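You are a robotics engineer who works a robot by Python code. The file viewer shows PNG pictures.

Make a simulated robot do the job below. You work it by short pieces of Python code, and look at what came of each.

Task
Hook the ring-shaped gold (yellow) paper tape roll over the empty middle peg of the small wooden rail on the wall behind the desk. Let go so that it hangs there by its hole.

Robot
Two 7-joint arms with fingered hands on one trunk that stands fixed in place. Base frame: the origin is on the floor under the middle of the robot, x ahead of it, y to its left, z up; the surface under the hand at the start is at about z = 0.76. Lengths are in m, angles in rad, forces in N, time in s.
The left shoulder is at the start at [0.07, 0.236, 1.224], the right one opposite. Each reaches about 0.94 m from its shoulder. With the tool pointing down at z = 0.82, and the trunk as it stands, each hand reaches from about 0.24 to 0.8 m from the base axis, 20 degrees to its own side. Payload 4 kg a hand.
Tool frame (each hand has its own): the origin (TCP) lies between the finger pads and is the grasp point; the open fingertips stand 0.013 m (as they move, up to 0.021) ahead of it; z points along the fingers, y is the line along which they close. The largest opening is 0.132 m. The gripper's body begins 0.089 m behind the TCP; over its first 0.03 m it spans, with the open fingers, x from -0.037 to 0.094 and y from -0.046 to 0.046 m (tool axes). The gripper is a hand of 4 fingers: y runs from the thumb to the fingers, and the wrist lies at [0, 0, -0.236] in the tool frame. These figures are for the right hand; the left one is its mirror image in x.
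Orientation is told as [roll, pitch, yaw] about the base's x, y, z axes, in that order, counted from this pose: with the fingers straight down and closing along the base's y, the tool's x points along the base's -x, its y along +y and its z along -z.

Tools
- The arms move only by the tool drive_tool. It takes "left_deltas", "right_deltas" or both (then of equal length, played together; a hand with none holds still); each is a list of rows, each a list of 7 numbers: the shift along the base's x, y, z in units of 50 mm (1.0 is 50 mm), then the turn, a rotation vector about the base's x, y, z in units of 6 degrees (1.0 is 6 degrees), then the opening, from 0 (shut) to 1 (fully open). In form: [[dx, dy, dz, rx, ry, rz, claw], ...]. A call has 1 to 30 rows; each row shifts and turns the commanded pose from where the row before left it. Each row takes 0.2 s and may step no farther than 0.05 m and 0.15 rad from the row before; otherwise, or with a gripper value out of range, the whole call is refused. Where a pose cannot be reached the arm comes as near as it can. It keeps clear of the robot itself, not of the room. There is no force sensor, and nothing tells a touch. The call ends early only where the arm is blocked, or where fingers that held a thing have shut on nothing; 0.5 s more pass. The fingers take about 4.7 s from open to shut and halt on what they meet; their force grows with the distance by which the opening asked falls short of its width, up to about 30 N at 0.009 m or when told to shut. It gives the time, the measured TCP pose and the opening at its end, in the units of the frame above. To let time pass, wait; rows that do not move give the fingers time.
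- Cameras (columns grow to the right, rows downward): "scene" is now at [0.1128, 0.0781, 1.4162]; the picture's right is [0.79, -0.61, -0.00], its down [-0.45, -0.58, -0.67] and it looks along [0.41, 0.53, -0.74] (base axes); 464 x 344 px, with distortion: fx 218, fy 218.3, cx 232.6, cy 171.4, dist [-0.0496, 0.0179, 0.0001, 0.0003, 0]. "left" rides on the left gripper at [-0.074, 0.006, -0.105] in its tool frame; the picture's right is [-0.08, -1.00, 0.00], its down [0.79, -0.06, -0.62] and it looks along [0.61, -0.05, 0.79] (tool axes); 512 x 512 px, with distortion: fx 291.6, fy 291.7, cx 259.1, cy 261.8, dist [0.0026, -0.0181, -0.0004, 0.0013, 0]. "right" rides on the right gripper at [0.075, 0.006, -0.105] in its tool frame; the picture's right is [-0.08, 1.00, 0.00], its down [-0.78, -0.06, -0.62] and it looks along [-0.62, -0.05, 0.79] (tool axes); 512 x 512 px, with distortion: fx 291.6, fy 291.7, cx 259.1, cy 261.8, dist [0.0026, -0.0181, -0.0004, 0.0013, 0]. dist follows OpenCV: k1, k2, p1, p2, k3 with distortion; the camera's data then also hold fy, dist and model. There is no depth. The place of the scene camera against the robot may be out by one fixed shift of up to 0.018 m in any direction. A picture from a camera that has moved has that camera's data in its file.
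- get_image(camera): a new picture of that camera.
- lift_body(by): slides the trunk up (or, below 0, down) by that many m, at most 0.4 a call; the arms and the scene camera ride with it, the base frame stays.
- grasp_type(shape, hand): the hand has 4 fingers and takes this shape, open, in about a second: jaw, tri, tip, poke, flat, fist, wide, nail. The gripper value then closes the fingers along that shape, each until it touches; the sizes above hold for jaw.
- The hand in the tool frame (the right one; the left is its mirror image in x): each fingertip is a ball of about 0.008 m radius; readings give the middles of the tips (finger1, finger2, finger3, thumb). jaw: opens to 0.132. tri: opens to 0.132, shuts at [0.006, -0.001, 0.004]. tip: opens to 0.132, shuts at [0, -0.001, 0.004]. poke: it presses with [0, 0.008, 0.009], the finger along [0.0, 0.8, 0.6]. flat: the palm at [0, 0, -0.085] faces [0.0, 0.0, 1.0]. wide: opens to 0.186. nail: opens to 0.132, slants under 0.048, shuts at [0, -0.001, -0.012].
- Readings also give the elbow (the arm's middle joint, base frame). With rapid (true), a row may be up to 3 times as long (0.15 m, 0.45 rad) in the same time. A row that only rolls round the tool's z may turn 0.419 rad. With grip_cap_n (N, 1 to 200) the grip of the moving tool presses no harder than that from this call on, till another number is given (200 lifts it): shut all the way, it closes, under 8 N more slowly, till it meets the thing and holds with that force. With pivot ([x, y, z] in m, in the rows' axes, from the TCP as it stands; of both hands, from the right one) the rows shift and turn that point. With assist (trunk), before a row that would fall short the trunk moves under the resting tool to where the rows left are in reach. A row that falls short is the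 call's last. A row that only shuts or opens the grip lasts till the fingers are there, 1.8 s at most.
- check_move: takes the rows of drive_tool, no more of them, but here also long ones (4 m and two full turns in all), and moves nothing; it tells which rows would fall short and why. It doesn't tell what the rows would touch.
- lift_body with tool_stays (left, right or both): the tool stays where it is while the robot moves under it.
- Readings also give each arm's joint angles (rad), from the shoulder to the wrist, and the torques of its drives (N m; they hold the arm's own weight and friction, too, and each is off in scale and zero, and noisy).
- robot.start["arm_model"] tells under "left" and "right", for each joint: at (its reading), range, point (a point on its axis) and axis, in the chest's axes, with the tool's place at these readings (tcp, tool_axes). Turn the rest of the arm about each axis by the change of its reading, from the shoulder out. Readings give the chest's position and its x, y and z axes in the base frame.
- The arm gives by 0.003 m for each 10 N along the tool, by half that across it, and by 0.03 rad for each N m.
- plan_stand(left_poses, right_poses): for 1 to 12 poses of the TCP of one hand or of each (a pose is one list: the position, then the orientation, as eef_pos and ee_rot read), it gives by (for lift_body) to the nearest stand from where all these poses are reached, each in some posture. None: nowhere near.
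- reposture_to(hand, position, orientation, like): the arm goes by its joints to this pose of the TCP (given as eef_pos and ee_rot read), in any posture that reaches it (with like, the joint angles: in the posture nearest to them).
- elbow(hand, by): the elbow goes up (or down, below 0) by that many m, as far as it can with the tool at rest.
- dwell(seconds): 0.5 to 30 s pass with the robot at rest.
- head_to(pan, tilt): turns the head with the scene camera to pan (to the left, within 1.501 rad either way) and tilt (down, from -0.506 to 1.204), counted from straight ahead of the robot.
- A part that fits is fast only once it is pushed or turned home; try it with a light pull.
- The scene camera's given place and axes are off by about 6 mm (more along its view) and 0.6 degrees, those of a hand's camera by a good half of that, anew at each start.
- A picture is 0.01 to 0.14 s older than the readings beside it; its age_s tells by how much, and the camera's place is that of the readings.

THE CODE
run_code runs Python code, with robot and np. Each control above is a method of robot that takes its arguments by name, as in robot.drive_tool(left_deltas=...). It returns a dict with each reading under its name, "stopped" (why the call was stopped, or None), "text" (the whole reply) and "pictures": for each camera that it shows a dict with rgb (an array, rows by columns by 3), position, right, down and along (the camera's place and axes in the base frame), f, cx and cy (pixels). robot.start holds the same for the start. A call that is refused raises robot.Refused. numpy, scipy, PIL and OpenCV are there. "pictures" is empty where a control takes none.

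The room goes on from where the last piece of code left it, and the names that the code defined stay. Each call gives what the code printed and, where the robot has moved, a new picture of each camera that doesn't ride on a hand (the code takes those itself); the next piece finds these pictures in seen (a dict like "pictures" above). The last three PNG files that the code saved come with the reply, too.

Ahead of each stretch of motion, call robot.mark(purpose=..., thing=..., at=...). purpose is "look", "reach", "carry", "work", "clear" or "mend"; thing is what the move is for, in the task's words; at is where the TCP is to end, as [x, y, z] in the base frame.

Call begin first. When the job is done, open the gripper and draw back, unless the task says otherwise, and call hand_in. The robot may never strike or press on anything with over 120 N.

Request:
begin()

```text
The code runs in /workdir/runs/start0.
time: 0.0
left_eef_pos: [0.4371, 0.4518, 1.1982]
left_ee_rot: [-0.004, 0.001, -0.001]
left_finger_gap: 0.1319
left_shape: jaw
left_fingertips: [[-0.0229, 0.0741, 0.0042], [0.0, 0.0738, 0.0048], [0.0228, 0.074, 0.0047], [0.0003, -0.0753, 0.0037]]
left_joint angles: [-0.087, 2.552, 0.093, 1.756, -1.243, 0.937, -2.691]
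left_joint torques: [11.78, 11.2, 4.24, -8.02, 0.06, -0.33, 0.18]
left_elbow: [0.1272, 0.4276, 1.5126]
right_eef_pos: [0.5532, 0.0829, 1.1366]
right_ee_rot: [-0.003, 0.002, 0.001]
right_finger_gap: 0.1317
right_shape: jaw
right_fingertips: [[0.0226, 0.0746, 0.0049], [0.0005, 0.0737, 0.005], [-0.0223, 0.0737, 0.0053], [-0.0007, -0.0741, 0.004]]
right_joint angles: [2.248, -0.239, -2.026, 0.997, -1.461, 0.876, 1.126]
right_joint torques: [15.63, 10.37, 2.0, -3.83, -0.05, -0.01, 0.19]
right_elbow: [0.3373, -0.1273, 1.42]
trunk travel left (down, up): [-0.703, 0.237]
chest position: [0.0038, 0.0024, 1.2241]
chest axes: [[1.0, 0.0004, -0.0031], [-0.0004, 1.0, -0.002], [0.0031, 0.002, 1.0]]
head pan, tilt: [0.911, 0.831]
at 0 s; pictures: scene
```

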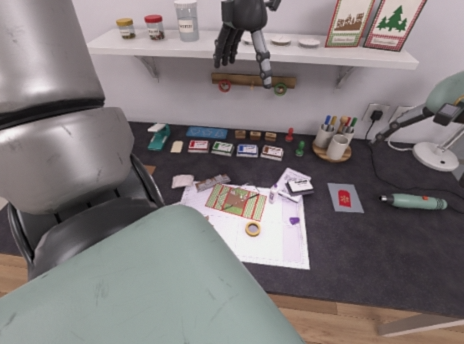

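```python
from PIL import Image
import cv2
print(robot.start.keys())
print(robot.start['arm_model'])
def save(p,name,scale=1,crop=None):
    im=Image.fromarray(p['rgb'])
    if crop: im=im.crop(crop)
    im=im.resize((int(im.width*scale),int(im.height*scale)),Image.BICUBIC)
    im.save(name)
S0=robot.get_image(camera='scene')
print(S0['text'])
s0=S0['pictures']['scene']
print({k:v for k,v in s0.items() if k!='rgb'})
save(s0,'s0.png',3)
l0=robot.get_image(camera='left')['pictures']['left']
r0=robot.get_image(camera='right')['pictures']['right']
print({k:v for k,v in l0.items() if k!='rgb'})
print({k:v for k,v in r0.items() if k!='rgb'})
save(l0,'l0.png',2);save(r0,'r0.png',2)
```

```text
dict_keys(['stopped', 'text', 'time', 'left_eef_pos', 'left_ee_rot', 'left_finger_gap', 'left_shape', 'left_fingertips', 'left_joint angles', 'left_joint torques', 'left_elbow', 'right_eef_pos', 'right_ee_rot', 'right_finger_gap', 'right_shape', 'right_fingertips', 'right_joint angles', 'right_joint torques', 'right_elbow', 'trunk travel left (down, up)', 'chest position', 'chest axes', 'head pan, tilt', 'pictures', 'arm_model'])
{'left': {'at': [-0.08779, 2.55202, 0.09163, 1.75632, -1.24285, 0.93724, -2.69182], 'range': [[-1.15192, 2.96706], [-0.40143, 2.56563], [-2.56563, 2.56563], [0.03491, 2.51327], [-1.46608, 1.46608], [-2.00713, 2.00713], [-3.00197, 3.00197]], 'point': [[0.0662, 0.1598, 0.0008], [0.0662, 0.2331, 0.0009], [0.0735, 0.2909, 0.0874], [0.1218, 0.4233, 0.288], [0.4006, 0.3903, 0.2612], [0.4283, 0.4474, 0.2151], [0.4286, 0.4476, 0.1601]], 'axis': [[0.0, -1.0, -0.002], [0.9964, 0.0002, -0.0845], [-0.0703, -0.5543, -0.8293], [0.0445, 0.8288, -0.5577], [-0.2529, -0.5308, -0.8089], [-0.9007, 0.4345, -0.0035], [-0.0053, -0.003, 1.0]], 'slides': [False, False, False, False, False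, False, False], 'tcp': [0.4296, 0.4481, -0.0212], 'tool_axes': [[-1.0, -0.0002, -0.0053], [-0.0002, 1.0, 0.003], [0.0053, 0.003, -1.0]]}, 'right': {'at': [2.24851, -0.23928, -2.02598, 0.99711, -1.46084, 0.87685, 1.12661], 'range': [[-1.15192, 2.96706], [-0.40143, 2.56563], [-2.56563, 2.56563], [0.03491, 2.51327], [-1.46608, 1.46608], [-2.00713, 2.00713], [-3.00197, 3.00197]], 'point': [[0.0662, -0.1647, 0.0002], [0.0662, -0.2379, 0.0], [0.1448, -0.2134, 0.0638], [0.3319, -0.1286, 0.1977], [0.4909, 0.1041, 0.2035], [0.5456, 0.0783, 0.1535], [0.5459, 0.0784, 0.0985]], 'axis': [[0.0, -1.0, -0.002], [0.6294, 0.0015, -0.777], [0.7549, 0.2358, 0.612], [-0.6463, 0.4259, 0.6332], [0.5736, -0.2761, 0.7712], [0.4292, 0.9032, 0.0041], [0.0052, 0.002, -1.0]], 'slides': [False, False, False, False, False, False, False], 'tcp': [0.5469, 0.0788, -0.0828], 'tool_axes': [[-1.0, -0.0005, -0.0052], [-0.0005, 1.0, 0.002], [0.0052, 0.002, -1.0]]}}
taken
{'position': array([0.1128, 0.0781, 1.4162]), 'right': array([ 0.7901, -0.6129, -0.0013]), 'down': array([-0.4545, -0.5845, -0.6721]), 'along': array([ 0.4112,  0.5317, -0.7404]), 'f': 218.0, 'cx': 232.6, 'cy': 171.4, 'fy': 218.3, 'dist': array([-0.0496,  0.0179,  0.0001,  0.0003,  0.    ]), 'model': 'radial', 'age_s': 0.049}
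{'position': array([0.5107, 0.4583, 1.3026]), 'right': array([ 7.80e-02, -9.97e-01,  8.00e-04]), 'down': array([-0.7844, -0.0609,  0.6173]), 'along': array([-0.6154, -0.0488, -0.7867]), 'f': 291.6, 'cx': 259.1, 'cy': 261.8, 'fy': 291.7, 'dist': array([ 0.0026, -0.0181, -0.0004,  0.0013,  0.    ]), 'model': 'radial', 'age_s': 0.043}
{'position': array([0.4808, 0.0895, 1.2408]), 'right': array([ 0.0753,  0.9972, -0.0021]), 'down': array([ 0.7858, -0.0581,  0.6157]), 'along': array([ 0.6139, -0.048 , -0.7879]), 'f': 291.6, 'cx': 259.1, 'cy': 261.8, 'fy': 291.7, 'dist': array([ 0.0026, -0.0181, -0.0004,  0.0013,  0.    ]), 'model': 'radial', 'age_s': 0.029}
at 0 s; pictures: s0.png, l0.png, r0.png
```

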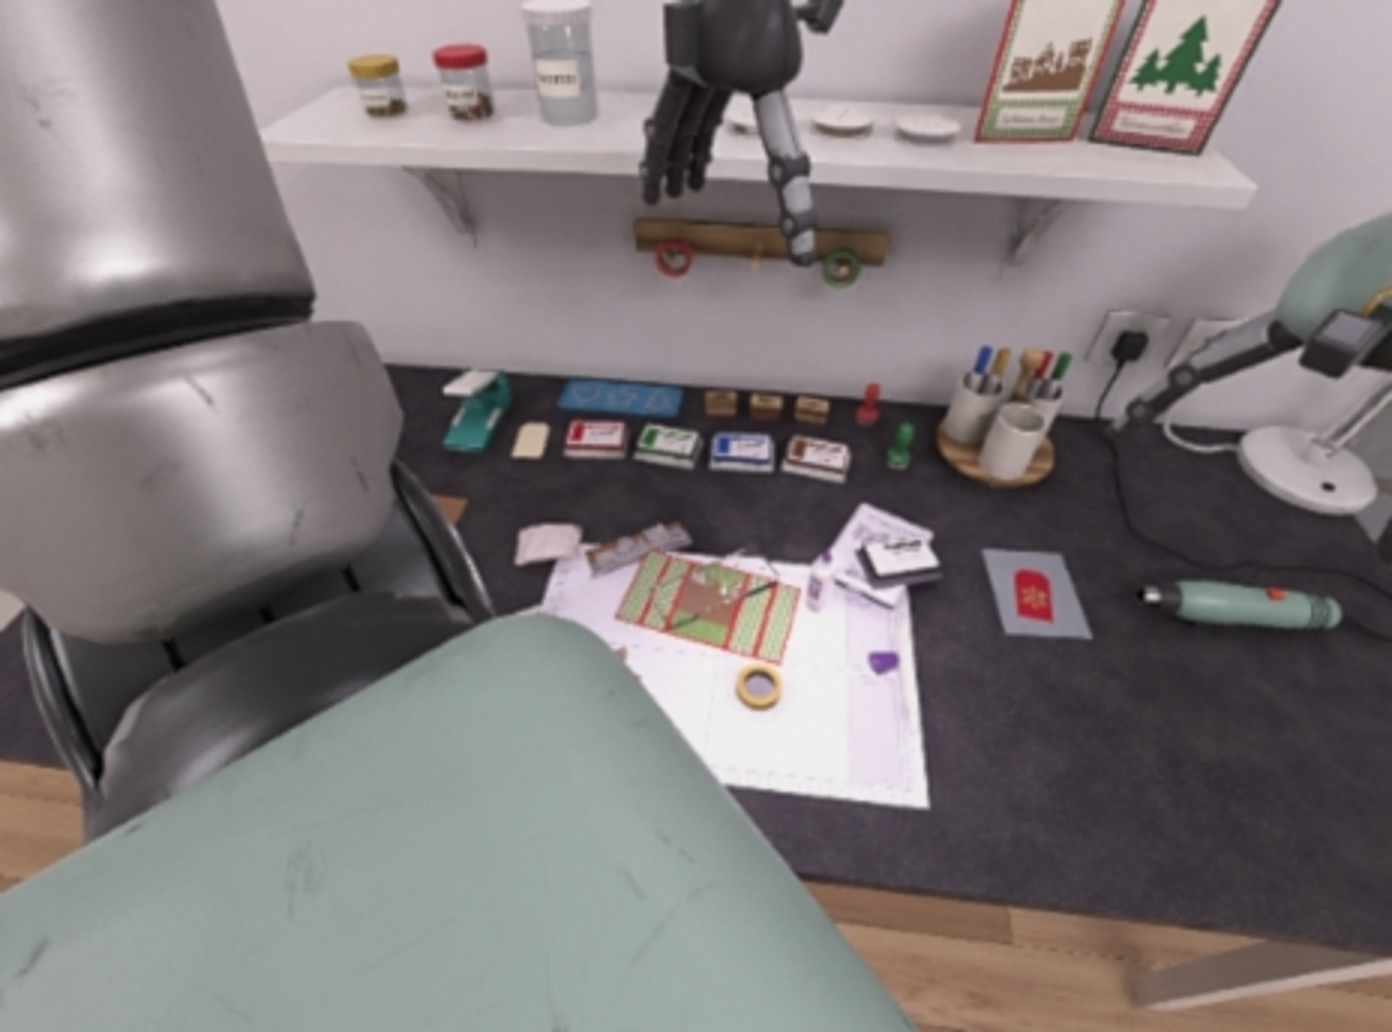

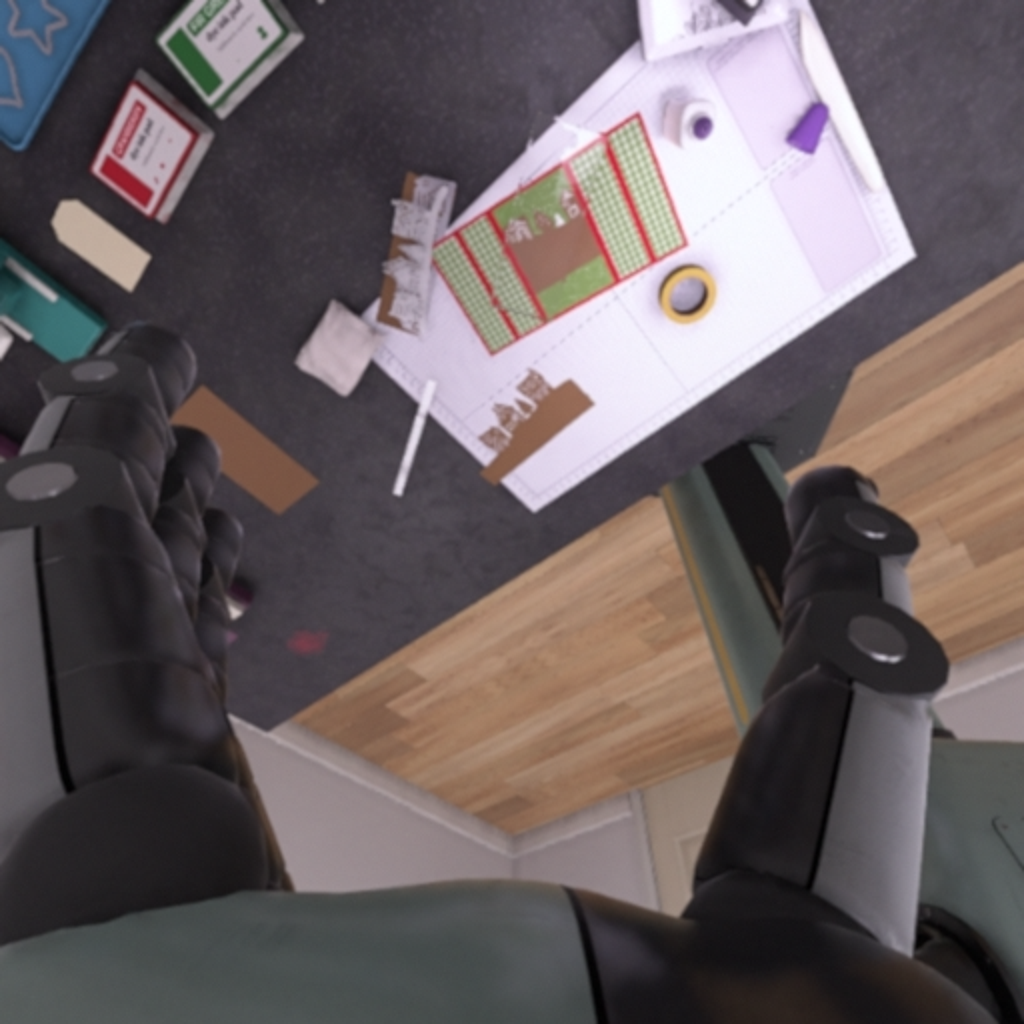

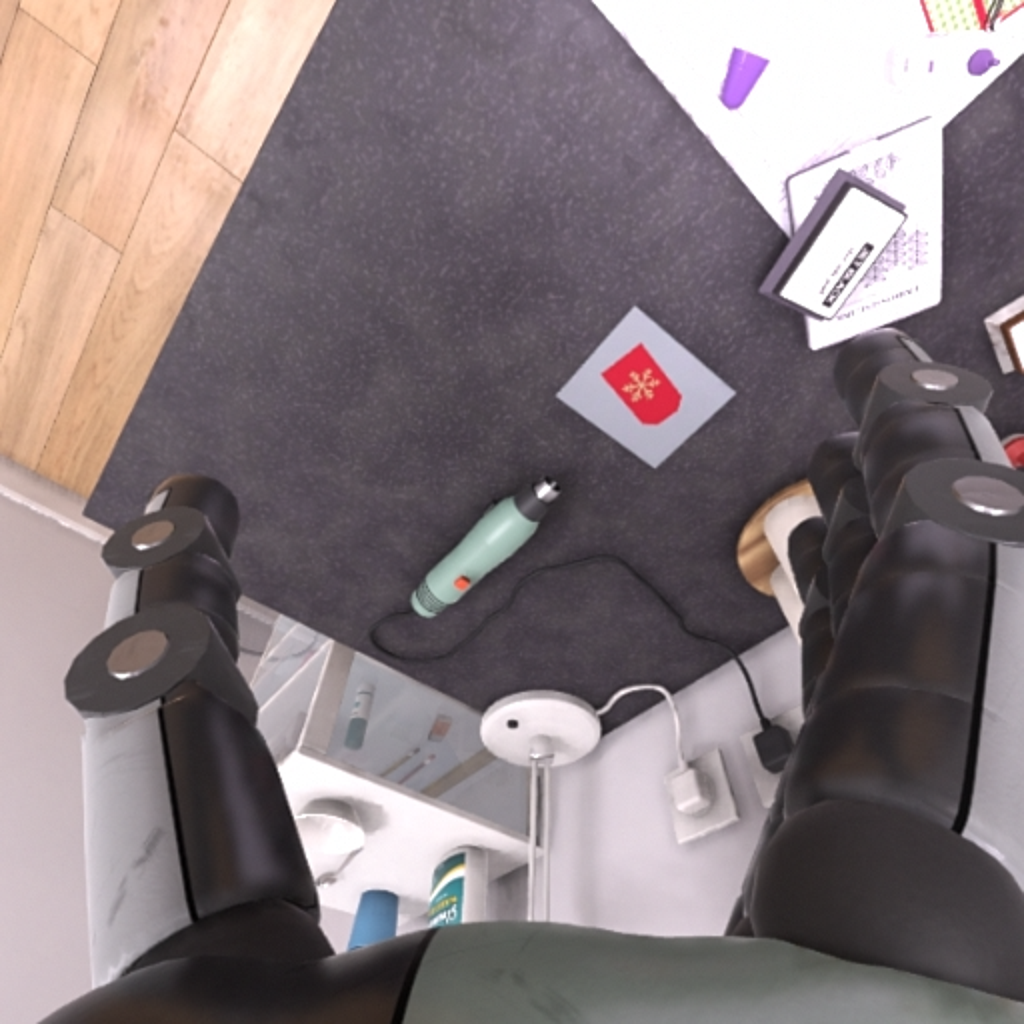

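```python
from scipy.spatial.transform import Rotation as Rot
np.set_printoptions(precision=4,suppress=True)
def Kof(p): return np.array([[p['f'],0,p['cx']],[0,p.get('fy',p['f']),p['cy']],[0,0,1]])
def Rof(p): return np.array([p['right'],p['down'],p['along']]).T
def ray(p,u,v):
    x=cv2.undistortPoints(np.array([[[u,v]]],float),Kof(p),np.array(p['dist']))[0,0]
    d=Rof(p)@np.array([x[0],x[1],1]);return np.array(p['position']),d/np.linalg.norm(d)
def onz(p,u,v,z):
    o,d=ray(p,u,v);return o+d*(z-o[2])/d[2]
def proj(p,X):
    X=np.atleast_2d(X)
    Xc=(X-np.array(p['position']))@Rof(p)
    return cv2.projectPoints(Xc,np.zeros(3),np.zeros(3),Kof(p),np.array(p['dist']))[0][:,0]
def tri(obs):
    A=np.zeros((3,3));b=np.zeros(3)
    for p,u,v in obs:
        o,d=ray(p,u,v);M=np.eye(3)-np.outer(d,d);A+=M;b+=M@o
    X=np.linalg.solve(A,b)
    return X,[np.linalg.norm(np.cross(X-ray(*ob)[0],ray(*ob)[1])) for ob in obs]
def sc(u,v,s): return (u+.5)/s-.5,(v+.5)/s-.5
print('ring',tri([(s0,*sc(759,685,3)),(l0,*sc(687,294,2))]))
print('mat corner',tri([(s0,*sc(929,808,3)),(l0,*sc(916,256,2))]))
print('card corner',tri([(s0,*sc(781,664,3)),(l0,*sc(688,245,2))]))
print('card corner',tri([(s0,*sc(615,616,3)),(l0,*sc(492,354,2))]))
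print('cap',tri([(s0,*sc(883,661,3)),(l0,*sc(810,128,2)),(r0,*sc(742,77,2))]))
print('gray',tri([(s0,*sc(982,549,3)),(r0,*sc(736,393,2))]))
print('gray',tri([(s0,*sc(1092,639,3)),(r0,*sc(556,396,2))]))
for uv in [(390,366),(700,387),(920,402),(1110,419)]: print('wall foot',onz(s0,*sc(*uv,3),.76))
for uv in [(810,878),(1380,950),(10,760)]: print('desk front',onz(s0,*sc(*uv,3),.76))
save(s0,'a.png',10,(200,55,310,115))
save(l0,'b.png',10,(310,115,380,180))
save(s0,'c.png',12,(225,200,285,255))
```

```text
ring (array([0.3667, 0.3012, 0.7823]), [np.float64(0.0007900903959811761), np.float64(0.0007900903959811965)])
mat corner (array([0.4122, 0.1085, 0.7709]), [np.float64(0.0014308044468648422), np.float64(0.0014308044468647593)])
card corner (array([0.4046, 0.3081, 0.7759]), [np.float64(0.00013152301211892116), np.float64(0.00013152301211887514)])
card corner (array([0.2961, 0.4688, 0.7775]), [np.float64(0.0034418509806450268), np.float64(0.0034418509806452137)])
cap (array([0.4942, 0.236 , 0.7749]), [np.float64(0.005572466417046313), np.float64(0.0015665949592750343), np.float64(0.006027664752165053)])
gray (array([0.7185, 0.266 , 0.7715]), [np.float64(0.006036135922215057), np.float64(0.006036135922215119)])
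gray (array([0.7041, 0.1072, 0.7785]), [np.float64(0.0035063589345127803), np.float64(0.003506358934512755)])
wall foot [0.2678 1.1554 0.76  ]
wall foot [0.6539 0.7738 0.76  ]
wall foot [0.9114 0.5249 0.76  ]
wall foot [1.1215 0.3105 0.76  ]
desk front [0.2841 0.1352 0.76  ]
desk front [ 0.6308 -0.2104  0.76  ]
desk front [-0.2992  0.7181  0.76  ]
at 0 s; pictures: a.png, b.png, c.png
```

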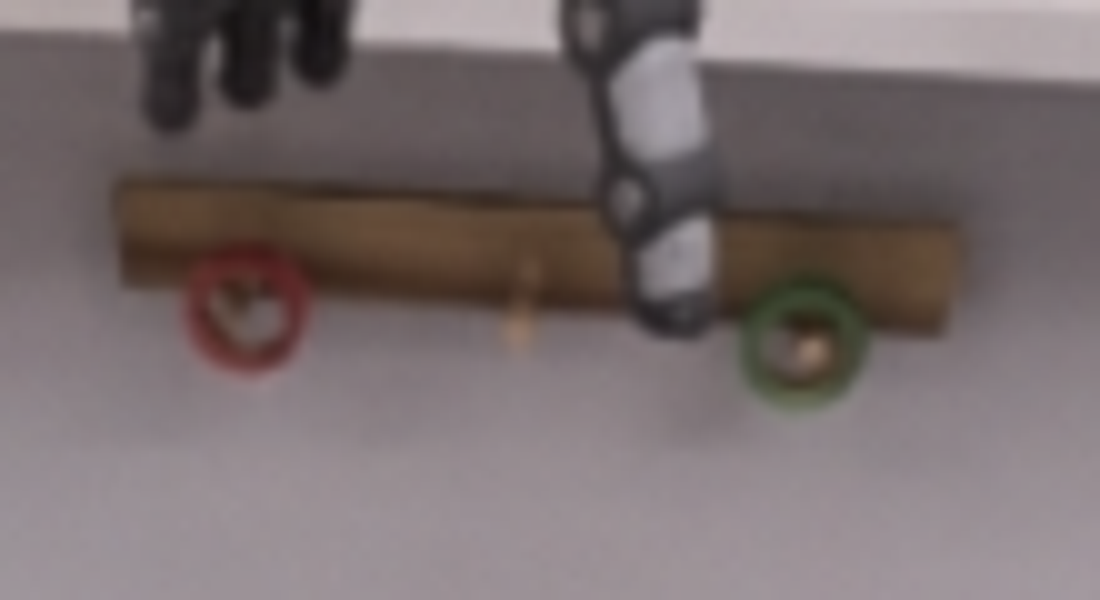

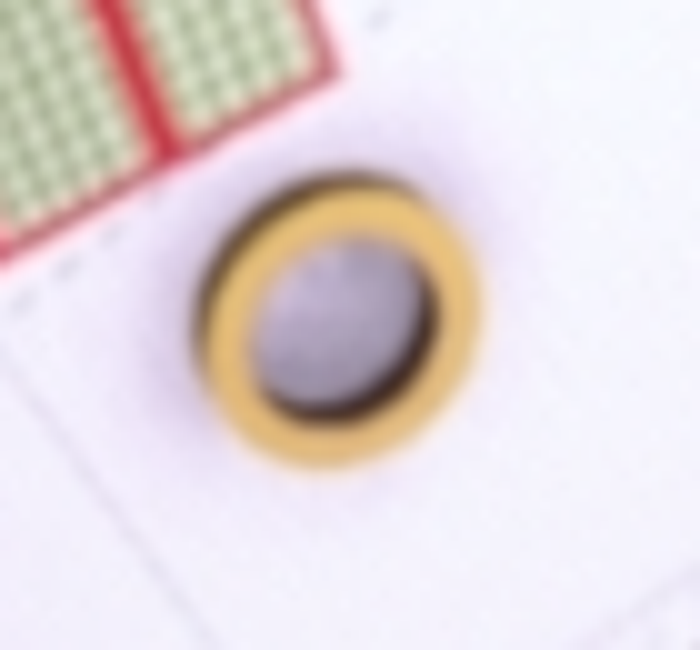

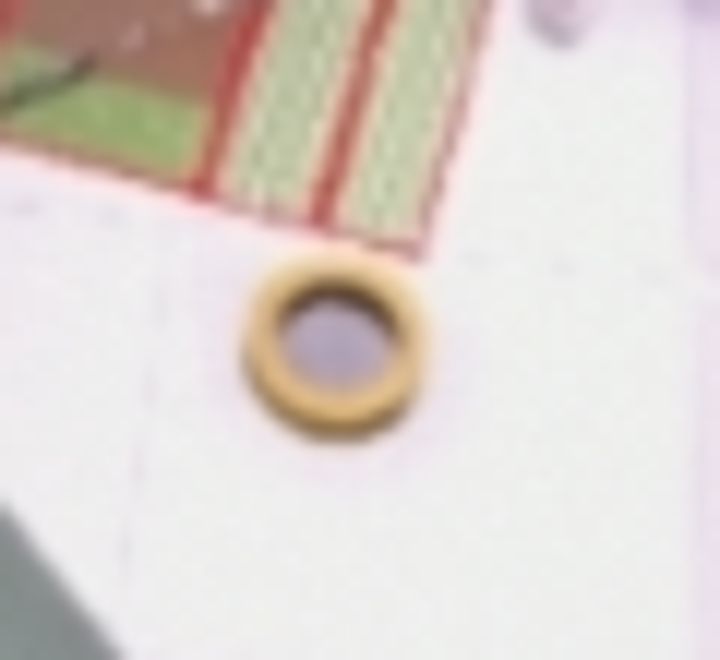

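```python
W=np.array([1,1,0])/2**.5; Lf=np.array([-1,1,0])/2**.5; Z=np.array([0,0,1.])
def wl(X): return np.array([X@W,X@Lf,X[2]])
def onw(p,u,v,w):
    o,d=ray(p,u,v);return o+d*(w-o@W)/(d@W)
def cr(u,v,s,c): 
    a,b=sc(u,v,s);return a+c[0],b+c[1]
for w in (0.985,1.0):
  print('w',w)
  for n,uv in dict(tl=(115,180),bl=(122,285),tr=(962,228),br=(945,338),pegbase=(530,265)).items():
    X=onw(s0,*cr(*uv,10,(200,55)),w);print(n,X,wl(X))
for w in (0.9,.92,.94,.96):
    X=onw(s0,*cr(517,338,10,(200,55)),w);print('tip',X,wl(X))
for n,uv in dict(red_l=(183,310),red_r=(312,310),green_l=(740,345),green_r=(868,345)).items():
    X=onw(s0,*cr(*uv,10,(200,55)),.97);print(n,wl(X))
print('shelf back',wl(onw(s0,*sc(338,87,3),1.0)),wl(onw(s0,*sc(620,95,3),1.0)))
zs=wl(onw(s0,*sc(338,87,3),1.0))[2]
print('shelf front',wl(onz(s0,*sc(1255,187,3),zs)),wl(onz(s0,*sc(270,140,3),zs)))
print('brackets',wl(onw(s0,*sc(472,243,3),1.0)),wl(onw(s0,*sc(1012,265,3),1.0)))
# ring
for z in (.775,.785):
  pts=[onz(l0,*cr(*uv,10,(310,115)),z) for uv in [(208,350),(485,305),(360,182),(325,470),(250,240),(440,410),(240,430),(450,225)]]
  pts=np.array(pts)[:,:2]
  def circ(pts):
    A=np.c_[2*pts,np.ones(len(pts))];s=np.linalg.lstsq(A,(pts**2).sum(1),rcond=None)[0];r=np.sqrt(s[2]+s[0]**2+s[1]**2);return s[:2],2*r,np.linalg.norm(pts-s[:2],axis=1)-r
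  print(circ(pts))
  pts=np.array([onz(l0,*cr(*uv,10,(310,115)),z) for uv in [(252,350),(440,310),(360,233),(325,428)]])[:,:2]
  print(circ(pts))
print(wl(np.array([.3667,.3012,.78])))
print('shoulders',wl(np.array([.07,.236,1.224])),wl(np.array([.07,-.236,1.224])))
print('l+r', tri([(l0,*sc(810,128,2)),(r0,*sc(742,77,2))]), tri([(l0,*sc(703,125,2)),(r0,*sc(983,62,2))]),tri([(l0,*sc(648,60,2)),(r0,*sc(944,122,2))]))
```

```text
w 0.985
tl [0.5764 0.8166 1.0447] [0.985  0.1698 1.0447]
bl [0.5763 0.8167 1.0012] [0.985  0.17   1.0012]
tr [0.811  0.582  1.0446] [ 0.985  -0.162   1.0446]
br [0.8127 0.5803 0.9998] [ 0.985  -0.1643  0.9998]
pegbase [0.6943 0.6987 1.0193] [0.985  0.0031 1.0193]
w 1.0
tl [0.5846 0.8296 1.0382] [1.     0.1732 1.0382]
bl [0.5845 0.8297 0.9939] [1.     0.1734 0.9939]
tr [0.8234 0.5909 1.0381] [ 1.     -0.1644  1.0381]
br [0.825  0.5892 0.9925] [ 1.     -0.1668  0.9925]
pegbase [0.7045 0.7097 1.0123] [1.     0.0036 1.0123]
tip [0.634  0.6388 1.031 ] [0.9    0.0034 1.031 ]
tip [0.6476 0.6534 1.0209] [0.92   0.0041 1.0209]
tip [0.6613 0.6681 1.0108] [0.94   0.0048 1.0108]
tip [0.6749 0.6828 1.0008] [0.96   0.0056 1.0008]
red_l [0.97   0.142  0.9993]
red_r [0.97   0.0891 1.0024]
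green_l [ 0.97   -0.0828  0.9987]
green_r [ 0.97   -0.1327  1.0022]
shelf back [1.     0.5393 1.1881] [1.     0.1797 1.1863]
shelf front [ 0.8056 -0.4524  1.1881] [0.8104 0.5138 1.1881]
brackets [1.     0.4142 0.9924] [ 1.     -0.3336  1.0064]
(array([0.364 , 0.2968]), np.float64(0.04805817362716042), array([-0.0003,  0.0002,  0.0006,  0.0007,  0.0003, -0.    , -0.0006,
       -0.0009]))
(array([0.3636, 0.2965]), np.float64(0.033000976506804044), array([-0.0002, -0.0002,  0.0002,  0.0002]))
(array([0.3668, 0.2998]), np.float64(0.04714729088213695), array([-0.0003,  0.0002,  0.0006,  0.0006,  0.0003, -0.    , -0.0006,
       -0.0009]))
(array([0.3664, 0.2995]), np.float64(0.03237548415451812), array([-0.0002, -0.0002,  0.0002,  0.0002]))
[ 0.4723 -0.0463  0.78  ]
shoulders [0.2164 0.1174 1.224 ] [-0.1174 -0.2164  1.224 ]
l+r (array([0.4936, 0.2326, 0.7654]), [np.float64(0.0011193621033097707), np.float64(0.0011193621033098067)]) (array([0.4915, 0.3371, 0.8477]), [np.float64(0.0005906176040149274), np.float64(0.0005906176040148893)]) (array([0.5247, 0.3671, 0.7766]), [np.float64(0.0019792693861788676), np.float64(0.001979269386178756)])
at 0 s; pictures: none, as the robot has not moved
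```

```python
from scipy.spatial.transform import Slerp
from scipy.interpolate import CubicSpline, PchipInterpolator
R0=np.diag([-1.,1,-1])
def RR(rpy): return Rot.from_euler('xyz',rpy)
cmd=dict(p=np.array(robot.start['left_eef_pos']),R=RR(robot.start['left_ee_rot']),g=1.0)
def mkrows(wps,n,start=None,ease=True):
    st=start or cmd
    P=np.array([st['p']]+[w[0] for w in wps]);Rs=Rot.concatenate([st['R']]+[w[1] for w in wps]);G=[st['g']]+[w[2] for w in wps]
    d=[max(np.linalg.norm(P[i+1]-P[i])/.05,(Rs[i+1]*Rs[i].inv()).magnitude()/.15,1e-3) for i in range(len(P)-1)]
    s=np.r_[0,np.cumsum(d)];s/=s[-1]
    t=np.linspace(0,1,n+1)
    if ease:
        v=np.minimum(1,np.minimum((np.arange(n)+.7)/2.7,(n-np.arange(n)-.3)/2.7));t=np.r_[0,np.cumsum(v)];t/=t[-1]
    p=PchipInterpolator(s,P)(t);r=Slerp(s,Rs)(np.clip(t,0,1));g=np.interp(t,s,G)
    rows=[[*((p[i+1]-p[i])/.05),*((r[i+1]*r[i].inv()).as_rotvec()/np.radians(6)),g[i+1]] for i in range(n)]
    return [[float(x) for x in row] for row in rows],dict(p=P[-1],R=Rs[len(P)-1],g=G[-1])
def fromwl(w,l,z): return W*w+Lf*l+Z*z
yaw=np.pi/4
rows1,e1=mkrows([(np.array([.366,.299,.86]),RR([0,0,yaw]),.6)],13)
print(robot.check_move(left_deltas=rows1)['text'])
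ra,ea=mkrows([(np.array([.366,.299,.86]),RR([0,0,yaw]),.6)],4,ease=False)
rb,eb=mkrows([(np.array([.366,.299,.79]),RR([0,0,yaw]),.6)],1,ea,ease=False)
rc,ec=mkrows([(np.array([.37,.303,.86]),RR([0,0,yaw]),.6),(fromwl(.62,-.02,.98),RR([0,-.8,yaw]),.6),(fromwl(.82,0.003,1.02),RR([0,-1.5,yaw]),.6)],16,eb,ease=False)
rd,ed=mkrows([(fromwl(.95,0.003,1.01),RR([0,-1.5,yaw]),.6)],3,ec,ease=False)
c=robot.check_move(left_deltas=ra+rb+rc+rd);print(c)
```

```text
every row is in reach
left fingertips at the last pose, as now bent (base frame): [[0.328, 0.367, 0.856], [0.312, 0.351, 0.856], [0.296, 0.335, 0.856], [0.418, 0.245, 0.856]]
{'stopped': None, 'text': 'left hand would fall short: row 21 (row 21: joint 2, 5 at its end (1 is at the shoulder); short by 0.017 m and 0.07 rad; another posture of the arm reaches the last pose; with assist the robot looks for a place from which the rows are in reach)\nleft fingertips at the last pose, as now bent (base frame): [[0.62, 0.73, 1.033], [0.619, 0.729, 1.01], [0.618, 0.728, 0.987], [0.725, 0.623, 1.01]]', 'left hand would fall short': 'row 21 (row 21: joint 2, 5 at its end (1 is at the shoulder); short by 0.017 m and 0.07 rad; another posture of the arm reaches the last pose; with assist the robot looks for a place from which the rows are in reach)', 'left fingertips at the last pose, as now bent (base frame)': [[0.62, 0.73, 1.033], [0.619, 0.729, 1.01], [0.618, 0.728, 0.987], [0.725, 0.623, 1.01]], 'pictures': {}}
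at 0 s; pictures: scene
```

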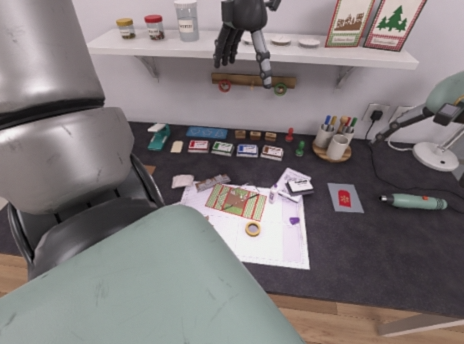

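```python
from scipy.optimize import least_squares
AM=robot.start['arm_model']['left']
q0=np.array(AM['at']);rng=np.array(AM['range']);PT=np.array(AM['point']);AX=np.array(AM['axis']);AX/=np.linalg.norm(AX,axis=1)[:,None]
CP=np.array(robot.start['chest position']);CA=np.array(robot.start['chest axes']).T
def fk(q,dz=0):
    R=np.eye(3);t=np.zeros(3);pts=[]
    for i in range(7):
        pts.append(R@PT[i]+t)
        Ri=Rot.from_rotvec(AX[i]*(q[i]-q0[i])).as_matrix()
        t=t+R@(PT[i]-Ri@PT[i]);R=R@Ri
    p=R@np.array(AM['tcp'])+t;Rt=R@np.array(AM['tool_axes']).T
    return CA@p+CP+Z*dz,CA@Rt,np.array(pts)@CA.T+CP+Z*dz
print(fk(q0))
def ik(p,R,qi,dz=0,wreg=1e-3):
    Rt=R.as_matrix()@R0
    def f(q):
        a,b,_=fk(q,dz);return np.r_[a-p,.3*Rot.from_matrix(b@Rt.T).as_rotvec(),wreg*(q-qi)]
    s=least_squares(f,np.clip(qi,rng[:,0]+1e-3,rng[:,1]-1e-3),bounds=(rng[:,0],rng[:,1]));return s.x,np.linalg.norm(s.fun[:6])
rs=np.random.RandomState(0)
for name,p,R in [('grasp',np.array([.366,.299,.79]),RR([0,0,yaw])),('mid',fromwl(.62,-.02,.98),RR([0,-.8,yaw])),('pre',fromwl(.82,0.003,1.02),RR([0,-1.5,yaw])),('peg',fromwl(.95,0.003,1.01),RR([0,-1.5,yaw]))]:
    print(name);sol=[]
    for k in range(25):
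        q,e=ik(p,R,rs.uniform(rng[:,0],rng[:,1]))
        if e<1e-3: sol.append(q)
    sol.sort(key=lambda q:(q[5]>0,fk(q)[2][3][2]))
    for q in sol: print(np.round(q,2),np.round(wl(fk(q)[2][3]),2))
```

```text
(array([0.4332, 0.4506, 1.2007]), array([[-1.    , -0.0006,  0.0022],
       [-0.0006,  1.    ,  0.001 ],
       [-0.0022,  0.001 , -1.    ]]), array([[0.0699, 0.1622, 1.2244],
       [0.0699, 0.2355, 1.2243],
       [0.0775, 0.2935, 1.3107],
       [0.1263, 0.4263, 1.5109],
       [0.4051, 0.3934, 1.4833],
       [0.4326, 0.4504, 1.437 ],
       [0.4327, 0.4505, 1.382 ]]))
grasp
[ 1.01  1.13 -1.34  2.18 -1.47 -0.35 -1.36] [0.54 0.22 1.14]
[ 1.01  1.13 -1.34  2.18 -1.47 -0.35 -1.36] [0.54 0.22 1.14]
[ 1.01  1.13 -1.34  2.18 -1.47 -0.35 -1.35] [0.54 0.22 1.14]
[ 1.16  1.14 -1.53  2.19 -1.39 -0.32 -1.34] [0.54 0.22 1.16]
[-1.15  2.26  0.52  2.23 -0.83 -0.18 -1.23] [0.56 0.14 1.29]
[ 1.94 -0.4   2.54  2.23  0.71 -0.16 -0.8 ] [ 0.35 -0.19  1.32]
[ 1.94 -0.4   2.54  2.23  0.71 -0.16 -0.8 ] [ 0.35 -0.19  1.32]
[ 1.94 -0.4   2.54  2.23  0.71 -0.16 -0.8 ] [ 0.35 -0.19  1.32]
[ 1.96 -0.38  2.57  2.23  0.68 -0.16 -0.81] [ 0.36 -0.19  1.32]
[-1.01  2.55  0.2   2.24 -0.48 -0.13 -1.13] [0.54 0.07 1.35]
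[-1.    2.57  0.18  2.24 -0.46 -0.13 -1.13] [0.53 0.06 1.36]
[-1.    2.57  0.18  2.24 -0.46 -0.13 -1.13] [0.53 0.06 1.36]
mid
[ 0.33 -0.3   0.78  2.48 -1.35 -1.92  2.62] [ 0.25 -0.03  0.91]
[ 0.4  -0.36  0.86  2.48 -1.47 -1.93  2.63] [ 0.25 -0.06  0.92]
[-0.11  0.55  0.14  2.5  -0.07 -1.87  2.49] [0.35 0.25 0.93]
[-0.11  0.57  0.12  2.5  -0.03 -1.87  2.49] [0.35 0.25 0.93]
[-0.12  0.74  0.02  2.5   0.19 -1.87  2.46] [0.38 0.28 0.97]
[-0.12  0.75  0.01  2.5   0.21 -1.87  2.46] [0.38 0.28 0.97]
[-0.11  0.91 -0.11  2.5   0.43 -1.88  2.43] [0.41 0.3  1.01]
[ 0.2   1.25 -0.64  2.49  0.92 -1.89  2.38] [0.48 0.31 1.1 ]
[ 0.63  1.34 -1.15  2.49  1.11 -1.91  2.36] [0.5  0.3  1.15]
[ 0.8   1.35 -1.35  2.49  1.17 -1.91  2.35] [0.51 0.3  1.16]
[-0.75  2.36  0.46  2.48 -1.39 -0.62 -0.8 ] [0.52 0.14 1.39]
[-0.66  2.57  0.26  2.49 -1.14 -0.6  -0.79] [0.49 0.1  1.44]
[-0.66  2.57  0.26  2.49 -1.14 -0.6  -0.79] [0.49 0.1  1.44]
pre
[ 0.13 -0.02  0.44  2.01  0.42 -0.56  1.29] [0.27 0.07 0.88]
[ 0.14 -0.05  0.47  2.01  0.39 -0.55  1.27] [0.27 0.06 0.88]
[ 0.24 -0.21  0.63  2.02  0.24 -0.52  1.15] [0.25 0.   0.9 ]
[-0.01  0.37  0.14  1.99  0.73 -0.65  1.55] [0.33 0.19 0.9 ]
[-0.01  0.37  0.13  1.99  0.74 -0.66  1.56] [0.33 0.19 0.9 ]
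[ 0.33 -0.31  0.75  2.02  0.13 -0.51  1.06] [ 0.25 -0.04  0.91]
[ 0.38 -0.35  0.81  2.02  0.08 -0.51  1.02] [ 0.25 -0.05  0.92]
[ 0.44 -0.4   0.9   2.02  0.02 -0.51  0.97] [ 0.25 -0.07  0.93]
[ 0.44 -0.4   0.9   2.02  0.02 -0.51  0.97] [ 0.25 -0.07  0.93]
[ 0.44 -0.4   0.9   2.02  0.02 -0.51  0.97] [ 0.25 -0.07  0.93]
[ 0.47  1.24 -1.08  1.92  1.35 -1.08  2.17] [0.5  0.29 1.11]
[ 1.23  1.28 -2.01  1.91  1.47 -1.21  2.34] [0.53 0.27 1.17]
[-1.11  2.3   0.38  1.91 -1.47 -1.41 -0.8 ] [0.55 0.13 1.31]
[-1.11  2.31  0.38  1.91 -1.47 -1.4  -0.8 ] [0.55 0.13 1.31]
[-0.9   2.15  0.2   2.   -0.62 -1.47 -1.69] [0.54 0.2  1.32]
[-0.85  2.15 -0.03  2.02  0.26 -1.47 -2.39] [0.54 0.21 1.33]
[-0.84  2.15 -0.01  2.02  0.18 -1.47 -2.33] [0.54 0.21 1.33]
peg
[ 0.37  0.2   0.47  1.54  0.3  -0.45  1.46] [0.38 0.07 0.92]
[ 0.27  0.45  0.21  1.53  0.45 -0.53  1.75] [0.41 0.15 0.93]
[ 0.67 -0.13  0.98  1.55  0.   -0.39  0.96] [ 0.37 -0.06  0.96]
[ 0.23  0.67 -0.02  1.52  0.55 -0.62  2.02] [0.43 0.2  0.97]
[ 0.23  0.78 -0.15  1.52  0.59 -0.68  2.15] [0.45 0.23 0.99]
[ 1.08 -0.26  1.55  1.54 -0.28 -0.44  0.49] [ 0.39 -0.14  1.06]
[ 1.25 -0.25  1.78  1.54 -0.38 -0.49  0.31] [ 0.41 -0.15  1.11]
[ 1.3  -0.24  1.85  1.53 -0.41 -0.5   0.25] [ 0.41 -0.15  1.12]
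[ 0.99  1.28 -1.49  1.52  0.56 -0.99  3.  ] [0.52 0.27 1.15]
[ 1.52  1.26 -2.13  1.53  0.46 -1.05 -3.  ] [0.54 0.25 1.2 ]
[ 1.52  1.26 -2.13  1.53  0.46 -1.05 -3.  ] [0.54 0.25 1.2 ]
[ 1.85  1.18 -2.57  1.54  0.32 -1.1  -2.71] [0.54 0.23 1.24]
[ 1.85  1.18 -2.57  1.54  0.32 -1.1  -2.71] [0.54 0.23 1.24]
[ 1.85  1.18 -2.57  1.54  0.32 -1.1  -2.71] [0.54 0.23 1.24]
[ 1.85  1.18 -2.57  1.54  0.31 -1.1  -2.71] [0.54 0.23 1.24]
[-1.15  2.05  0.37  1.55  0.18 -1.12 -2.47] [0.55 0.21 1.27]
[ 1.79  0.08  2.57  1.51 -0.63 -0.76 -0.45] [ 0.49 -0.09  1.27]
[ 1.79  0.08  2.57  1.51 -0.63 -0.76 -0.45] [ 0.49 -0.09  1.27]
[ 1.79  0.08  2.57  1.51 -0.63 -0.76 -0.45] [ 0.49 -0.09  1.27]
[ 1.79  0.08  2.57  1.51 -0.63 -0.76 -0.45] [ 0.49 -0.09  1.27]
[-1.05  2.3   0.11  1.55 -0.18 -1.12 -1.88] [0.55 0.15 1.31]
[-1.09  2.57 -0.08  1.53 -0.48 -1.04 -1.31] [0.54 0.06 1.33]
[-1.09  2.57 -0.08  1.53 -0.48 -1.04 -1.31] [0.54 0.06 1.33]
at 0 s; pictures: none, as the robot has not moved
```

```python
def longrows(wps,start=None):
    st=dict(start or cmd);rows=[]
    for p,R,g in wps:
        rows.append([float(x) for x in [*((p-st['p'])/.05),*((R*st['R'].inv()).as_rotvec()/np.radians(6)),g]]);st=dict(p=p,R=R,g=g)
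    return rows
def bywrist(w,l,z,pit,g=.6):
    R=RR([0,-pit,yaw]);return (fromwl(w,l,z)+R.apply([0,0,-.236]),R,g)
base=[(np.array([.366,.299,.86]),RR([0,0,yaw]),.6),(np.array([.366,.299,.79]),RR([0,0,yaw]),.6),(np.array([.366,.299,.83]),RR([0,0,yaw]),.6)]
for wend in (.56,.6,.63):
    path=[bywrist(.48,-.03,1.10,.15),bywrist(.50,-.01,1.11,.4),bywrist(.54,0,1.09,.8),bywrist(wend-.01,0,1.06,1.2),bywrist(wend,0.003,1.04,1.5),bywrist(.73,.003,1.03,1.5),bywrist(.6,.003,1.03,1.5)]
    print([wl(p[0]) for p in path])
    print(robot.check_move(left_deltas=longrows(base+path))['text'])
```

```text
[array([ 0.5153, -0.03  ,  0.8667]), array([ 0.5919, -0.01  ,  0.8926]), array([0.7093, 0.    , 0.9256]), array([ 0.77  , -0.    ,  0.9745]), array([0.7954, 0.003 , 1.0233]), array([0.9654, 0.003 , 1.0133]), array([0.8354, 0.003 , 1.0133])]
left hand would fall short: row 8 (row 8: joint 2, 5 at its end (1 is at the shoulder); short by 0.022 m and 0.122 rad; another posture of the arm reaches the last pose; with assist the robot looks for a place from which the rows are in reach)
left fingertips at the last pose, as now bent (base frame): [[0.539, 0.649, 1.037], [0.538, 0.648, 1.014], [0.537, 0.647, 0.991], [0.644, 0.542, 1.014]]
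[array([ 0.5153, -0.03  ,  0.8667]), array([ 0.5919, -0.01  ,  0.8926]), array([0.7093, 0.    , 0.9256]), array([ 0.81  , -0.    ,  0.9745]), array([0.8354, 0.003 , 1.0233]), array([0.9654, 0.003 , 1.0133]), array([0.8354, 0.003 , 1.0133])]
every row is in reach
left fingertips at the last pose, as now bent (base frame): [[0.539, 0.649, 1.037], [0.538, 0.648, 1.014], [0.537, 0.647, 0.991], [0.644, 0.542, 1.014]]
[array([ 0.5153, -0.03  ,  0.8667]), array([ 0.5919, -0.01  ,  0.8926]), array([0.7093, 0.    , 0.9256]), array([0.84  , 0.    , 0.9745]), array([0.8654, 0.003 , 1.0233]), array([0.9654, 0.003 , 1.0133]), array([0.8354, 0.003 , 1.0133])]
every row is in reach
left fingertips at the last pose, as now bent (base frame): [[0.539, 0.649, 1.037], [0.538, 0.648, 1.014], [0.537, 0.647, 0.991], [0.644, 0.542, 1.014]]
at 0 s; pictures: scene
```

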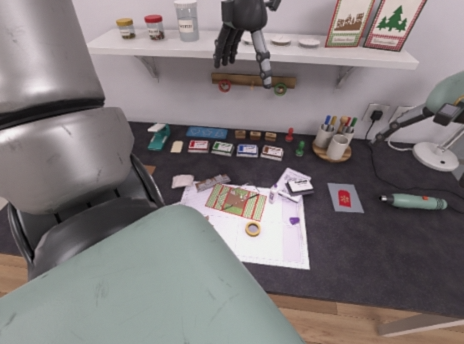

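```python
def show(r):
    for k in ['stopped','time','left_eef_pos','left_ee_rot','left_finger_gap','left_fingertips','left_joint angles','left_joint torques','left_elbow','chest position']: print(k,r.get(k))
def go(wps,n,ease=True,**kw):
    global cmd,last
    rows,e=mkrows(wps,n,ease=ease)
    r=robot.drive_tool(left_deltas=rows,**kw);cmd=e;last=r;show(r);return r
def pic(c='left'): return robot.get_image(camera=c)['pictures'][c]
def avgpic(c='left',n=6):
    ps=[pic(c) for _ in range(n)];p=dict(ps[-1]);p['rgb']=np.mean([q['rgb'] for q in ps],0).round().astype(np.uint8);return p
l0=avgpic();s0=avgpic('scene')
robot.mark(purpose='reach',thing='gold paper tape roll',at=[.366,.299,.79])
r1=go([(np.array([.366,.299,.86]),RR([0,0,yaw]),.56)],12)
l1=avgpic();save(l1,'l1.png',2);s1=avgpic('scene');save(s1,'s1.png',3)
```

```text
stopped None
time 3.6
left_eef_pos [0.3658, 0.2993, 0.8614]
left_ee_rot [0.002, -0.001, 0.788]
left_finger_gap 0.0734
left_fingertips [[-0.0223, 0.0451, 0.0054], [-0.0008, 0.0457, 0.0054], [0.0235, 0.0449, 0.0051], [-0.0003, -0.0455, 0.004]]
left_joint angles [-0.817, 2.337, 0.361, 2.36, -0.805, -0.028, -1.124]
left_joint torques [14.4, 7.31, 4.54, -1.45, -0.08, -0.15, 0.19]
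left_elbow [0.2718, 0.4776, 1.373]
chest position [0.004, 0.0022, 1.2241]
at 4 s; pictures: scene, l1.png, s1.png
```

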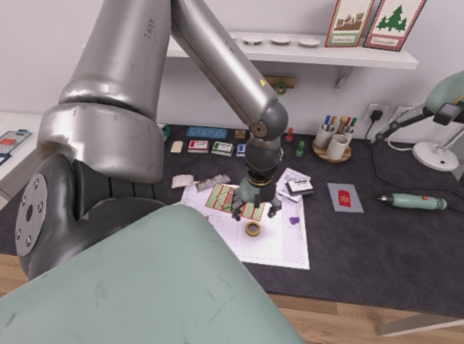

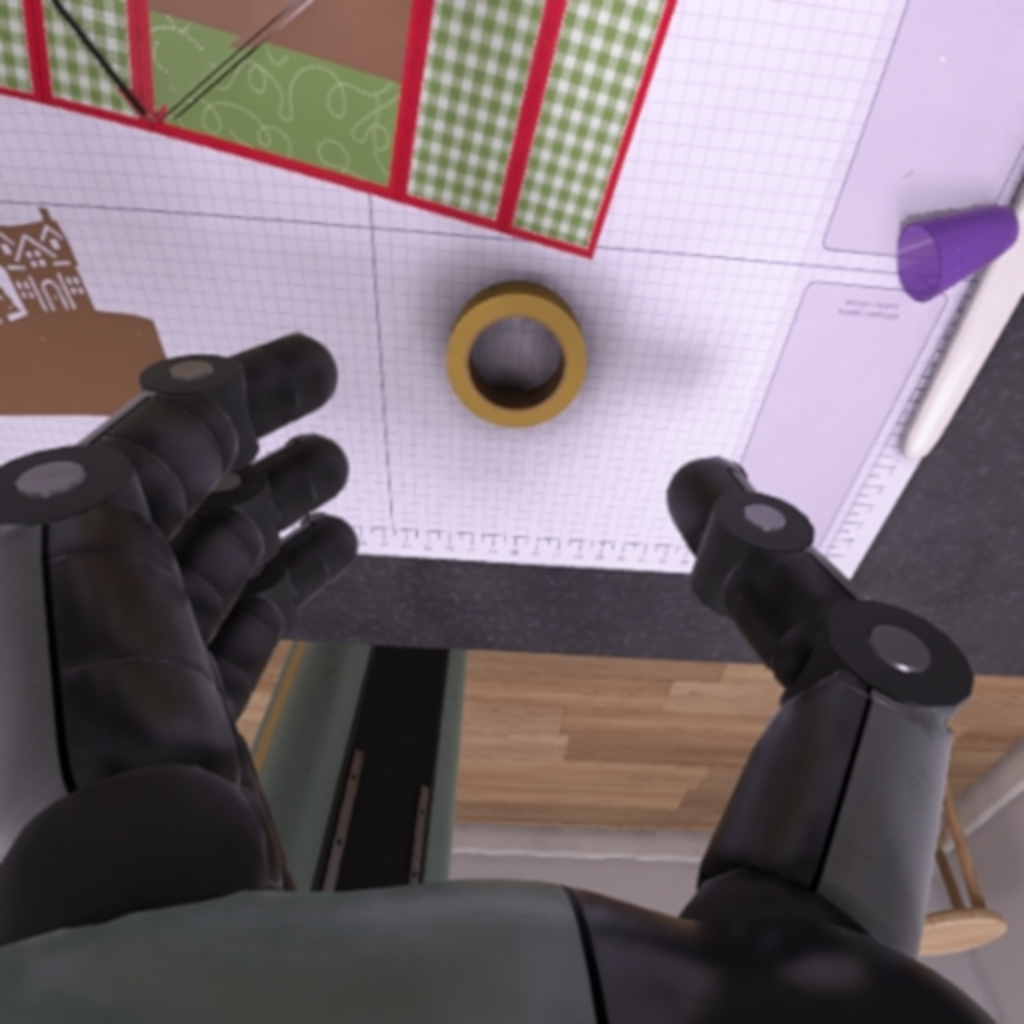

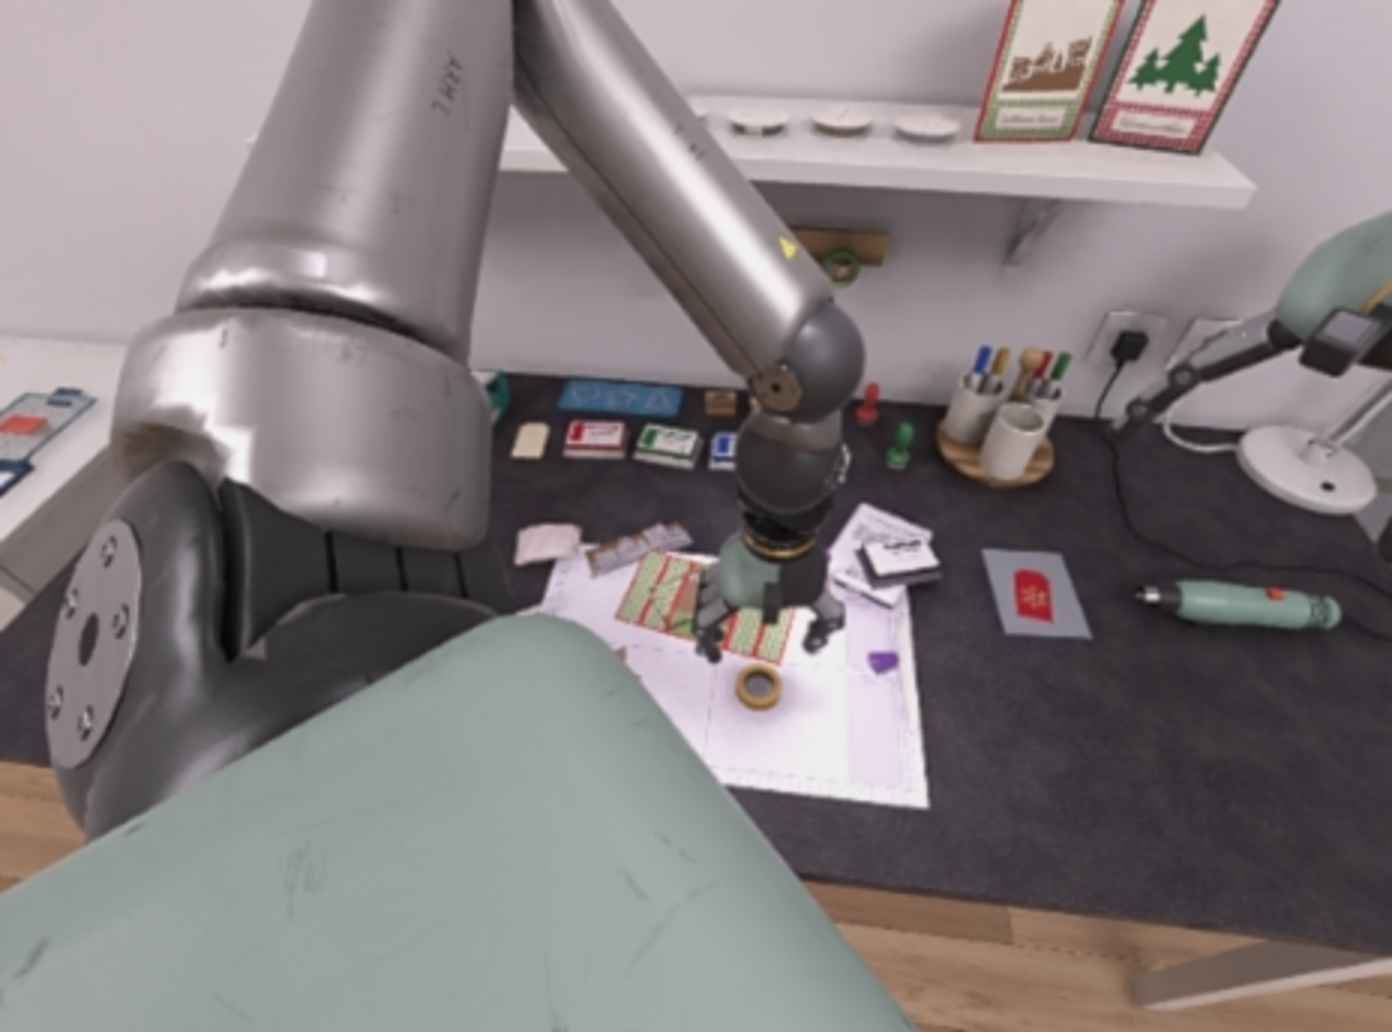

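```python
from scipy.ndimage import map_coordinates,gaussian_filter
from scipy.optimize import minimize
print({k:v for k,v in l1.items() if k!='rgb'})
print('mat corner',tri([(l1,*sc(850,580,2)),(l0,*sc(916,256,2))]))
print('card corner',tri([(l1,*sc(592,259,2)),(l0,*sc(688,245,2))]))
gw,gl=np.meshgrid(np.arange(.56,.36,-.001),np.arange(.11,-.22,-.001),indexing='ij')
def ortho(p,z,dw=0,dl=0,th=0):
    a=gw-.47;b=gl+.05
    X=(.47+a*np.cos(th)-b*np.sin(th)+dw)[...,None]*W+(-.05+a*np.sin(th)+b*np.cos(th)+dl)[...,None]*Lf+Z*z
    uv=proj(p,X.reshape(-1,3)).reshape(*gw.shape,2).astype(np.float32)
    return cv2.remap(p['rgb'].astype(np.float32),uv[...,0],uv[...,1],cv2.INTER_CUBIC),uv
for z in (.76,.77):
  a,uv=ortho(l1,z);b,_=ortho(l0,z)
  ag=gaussian_filter(a[...,1],1.3);bg=b[...,1]
  obs=[]
  for (u,v) in [(592,259),(850,580),(920,265),(400,195),(150,118),(505,225),(50,230),(150,322),(1000,225)]:
    X=wl(onz(l1,*sc(u,v,2),z));i=int(round((.56-X[0])*1000));j=int(round((.11-X[1])*1000))
    h=9;m=8
    if i-h-m<0 or j-h-m<0 or i+h+m>=ag.shape[0] or j+h+m>=ag.shape[1]: print('skip',u,v);continue
    res=cv2.matchTemplate(cv2.resize(bg[i-h-m:i+h+m,j-h-m:j+h+m],None,fx=5,fy=5,interpolation=cv2.INTER_CUBIC),cv2.resize(ag[i-h:i+h,j-h:j+h],None,fx=5,fy=5,interpolation=cv2.INTER_CUBIC),cv2.TM_CCOEFF_NORMED)
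    _,mx,_,loc=cv2.minMaxLoc(res);print(z,np.round(X[:2],3),'dw,dl mm',-(loc[1]/5-m),-(loc[0]/5-m),round(mx,2))
Image.fromarray(np.clip(np.vstack([a,b]),0,255).astype(np.uint8)).resize((990,1200),Image.BICUBIC).save('o.png')
save(l1,'a.png',10,(210,130,310,225))
```

```text
{'position': array([0.4127, 0.3538, 0.9665]), 'right': array([ 0.7608, -0.649 ,  0.0003]), 'down': array([-0.5107, -0.5984,  0.6173]), 'along': array([-0.4004, -0.4698, -0.7867]), 'f': 291.6, 'cx': 259.1, 'cy': 261.8, 'fy': 291.7, 'dist': array([ 0.0026, -0.0181, -0.0004,  0.0013,  0.    ]), 'model': 'radial', 'age_s': 0.051}
mat corner (array([0.4088, 0.1041, 0.7631]), [np.float64(0.00109750937228189), np.float64(0.0010975093722820387)])
card corner (array([0.3966, 0.2947, 0.7347]), [np.float64(0.0015406257513654704), np.float64(0.0015406257513655226)])
0.76 [ 0.494 -0.07 ] dw,dl mm 5.2 -0.0 0.94
skip 850 580
0.76 [ 0.501 -0.18 ] dw,dl mm 6.0 2.2 0.95
0.76 [ 0.508 -0.007] dw,dl mm 5.2 -0.1999999999999993 0.99
0.76 [0.523 0.066] dw,dl mm 5.0 -3.1999999999999993 0.95
0.76 [ 0.502 -0.04 ] dw,dl mm 5.2 -0.0 0.99
skip 50 230
0.76 [0.461 0.083] dw,dl mm 5.4 -0.8000000000000007 1.0
0.76 [ 0.515 -0.2  ] dw,dl mm 6.0 3.8 0.42
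0.77 [ 0.496 -0.069] dw,dl mm 6.2 -0.5999999999999996 0.92
skip 850 580
0.77 [ 0.503 -0.173] dw,dl mm 7.2 -1.8000000000000007 0.96
0.77 [ 0.509 -0.009] dw,dl mm 6.6 0.7999999999999998 0.99
0.77 [0.524 0.06 ] dw,dl mm 7.0 0.20000000000000018 0.95
0.77 [ 0.504 -0.04 ] dw,dl mm 6.6 -0.0 0.99
skip 50 230
0.77 [0.465 0.077] dw,dl mm 5.6 3.0 1.0
0.77 [ 0.517 -0.192] dw,dl mm 0.5999999999999996 8.0 0.6
at 4 s; pictures: o.png, a.png
```

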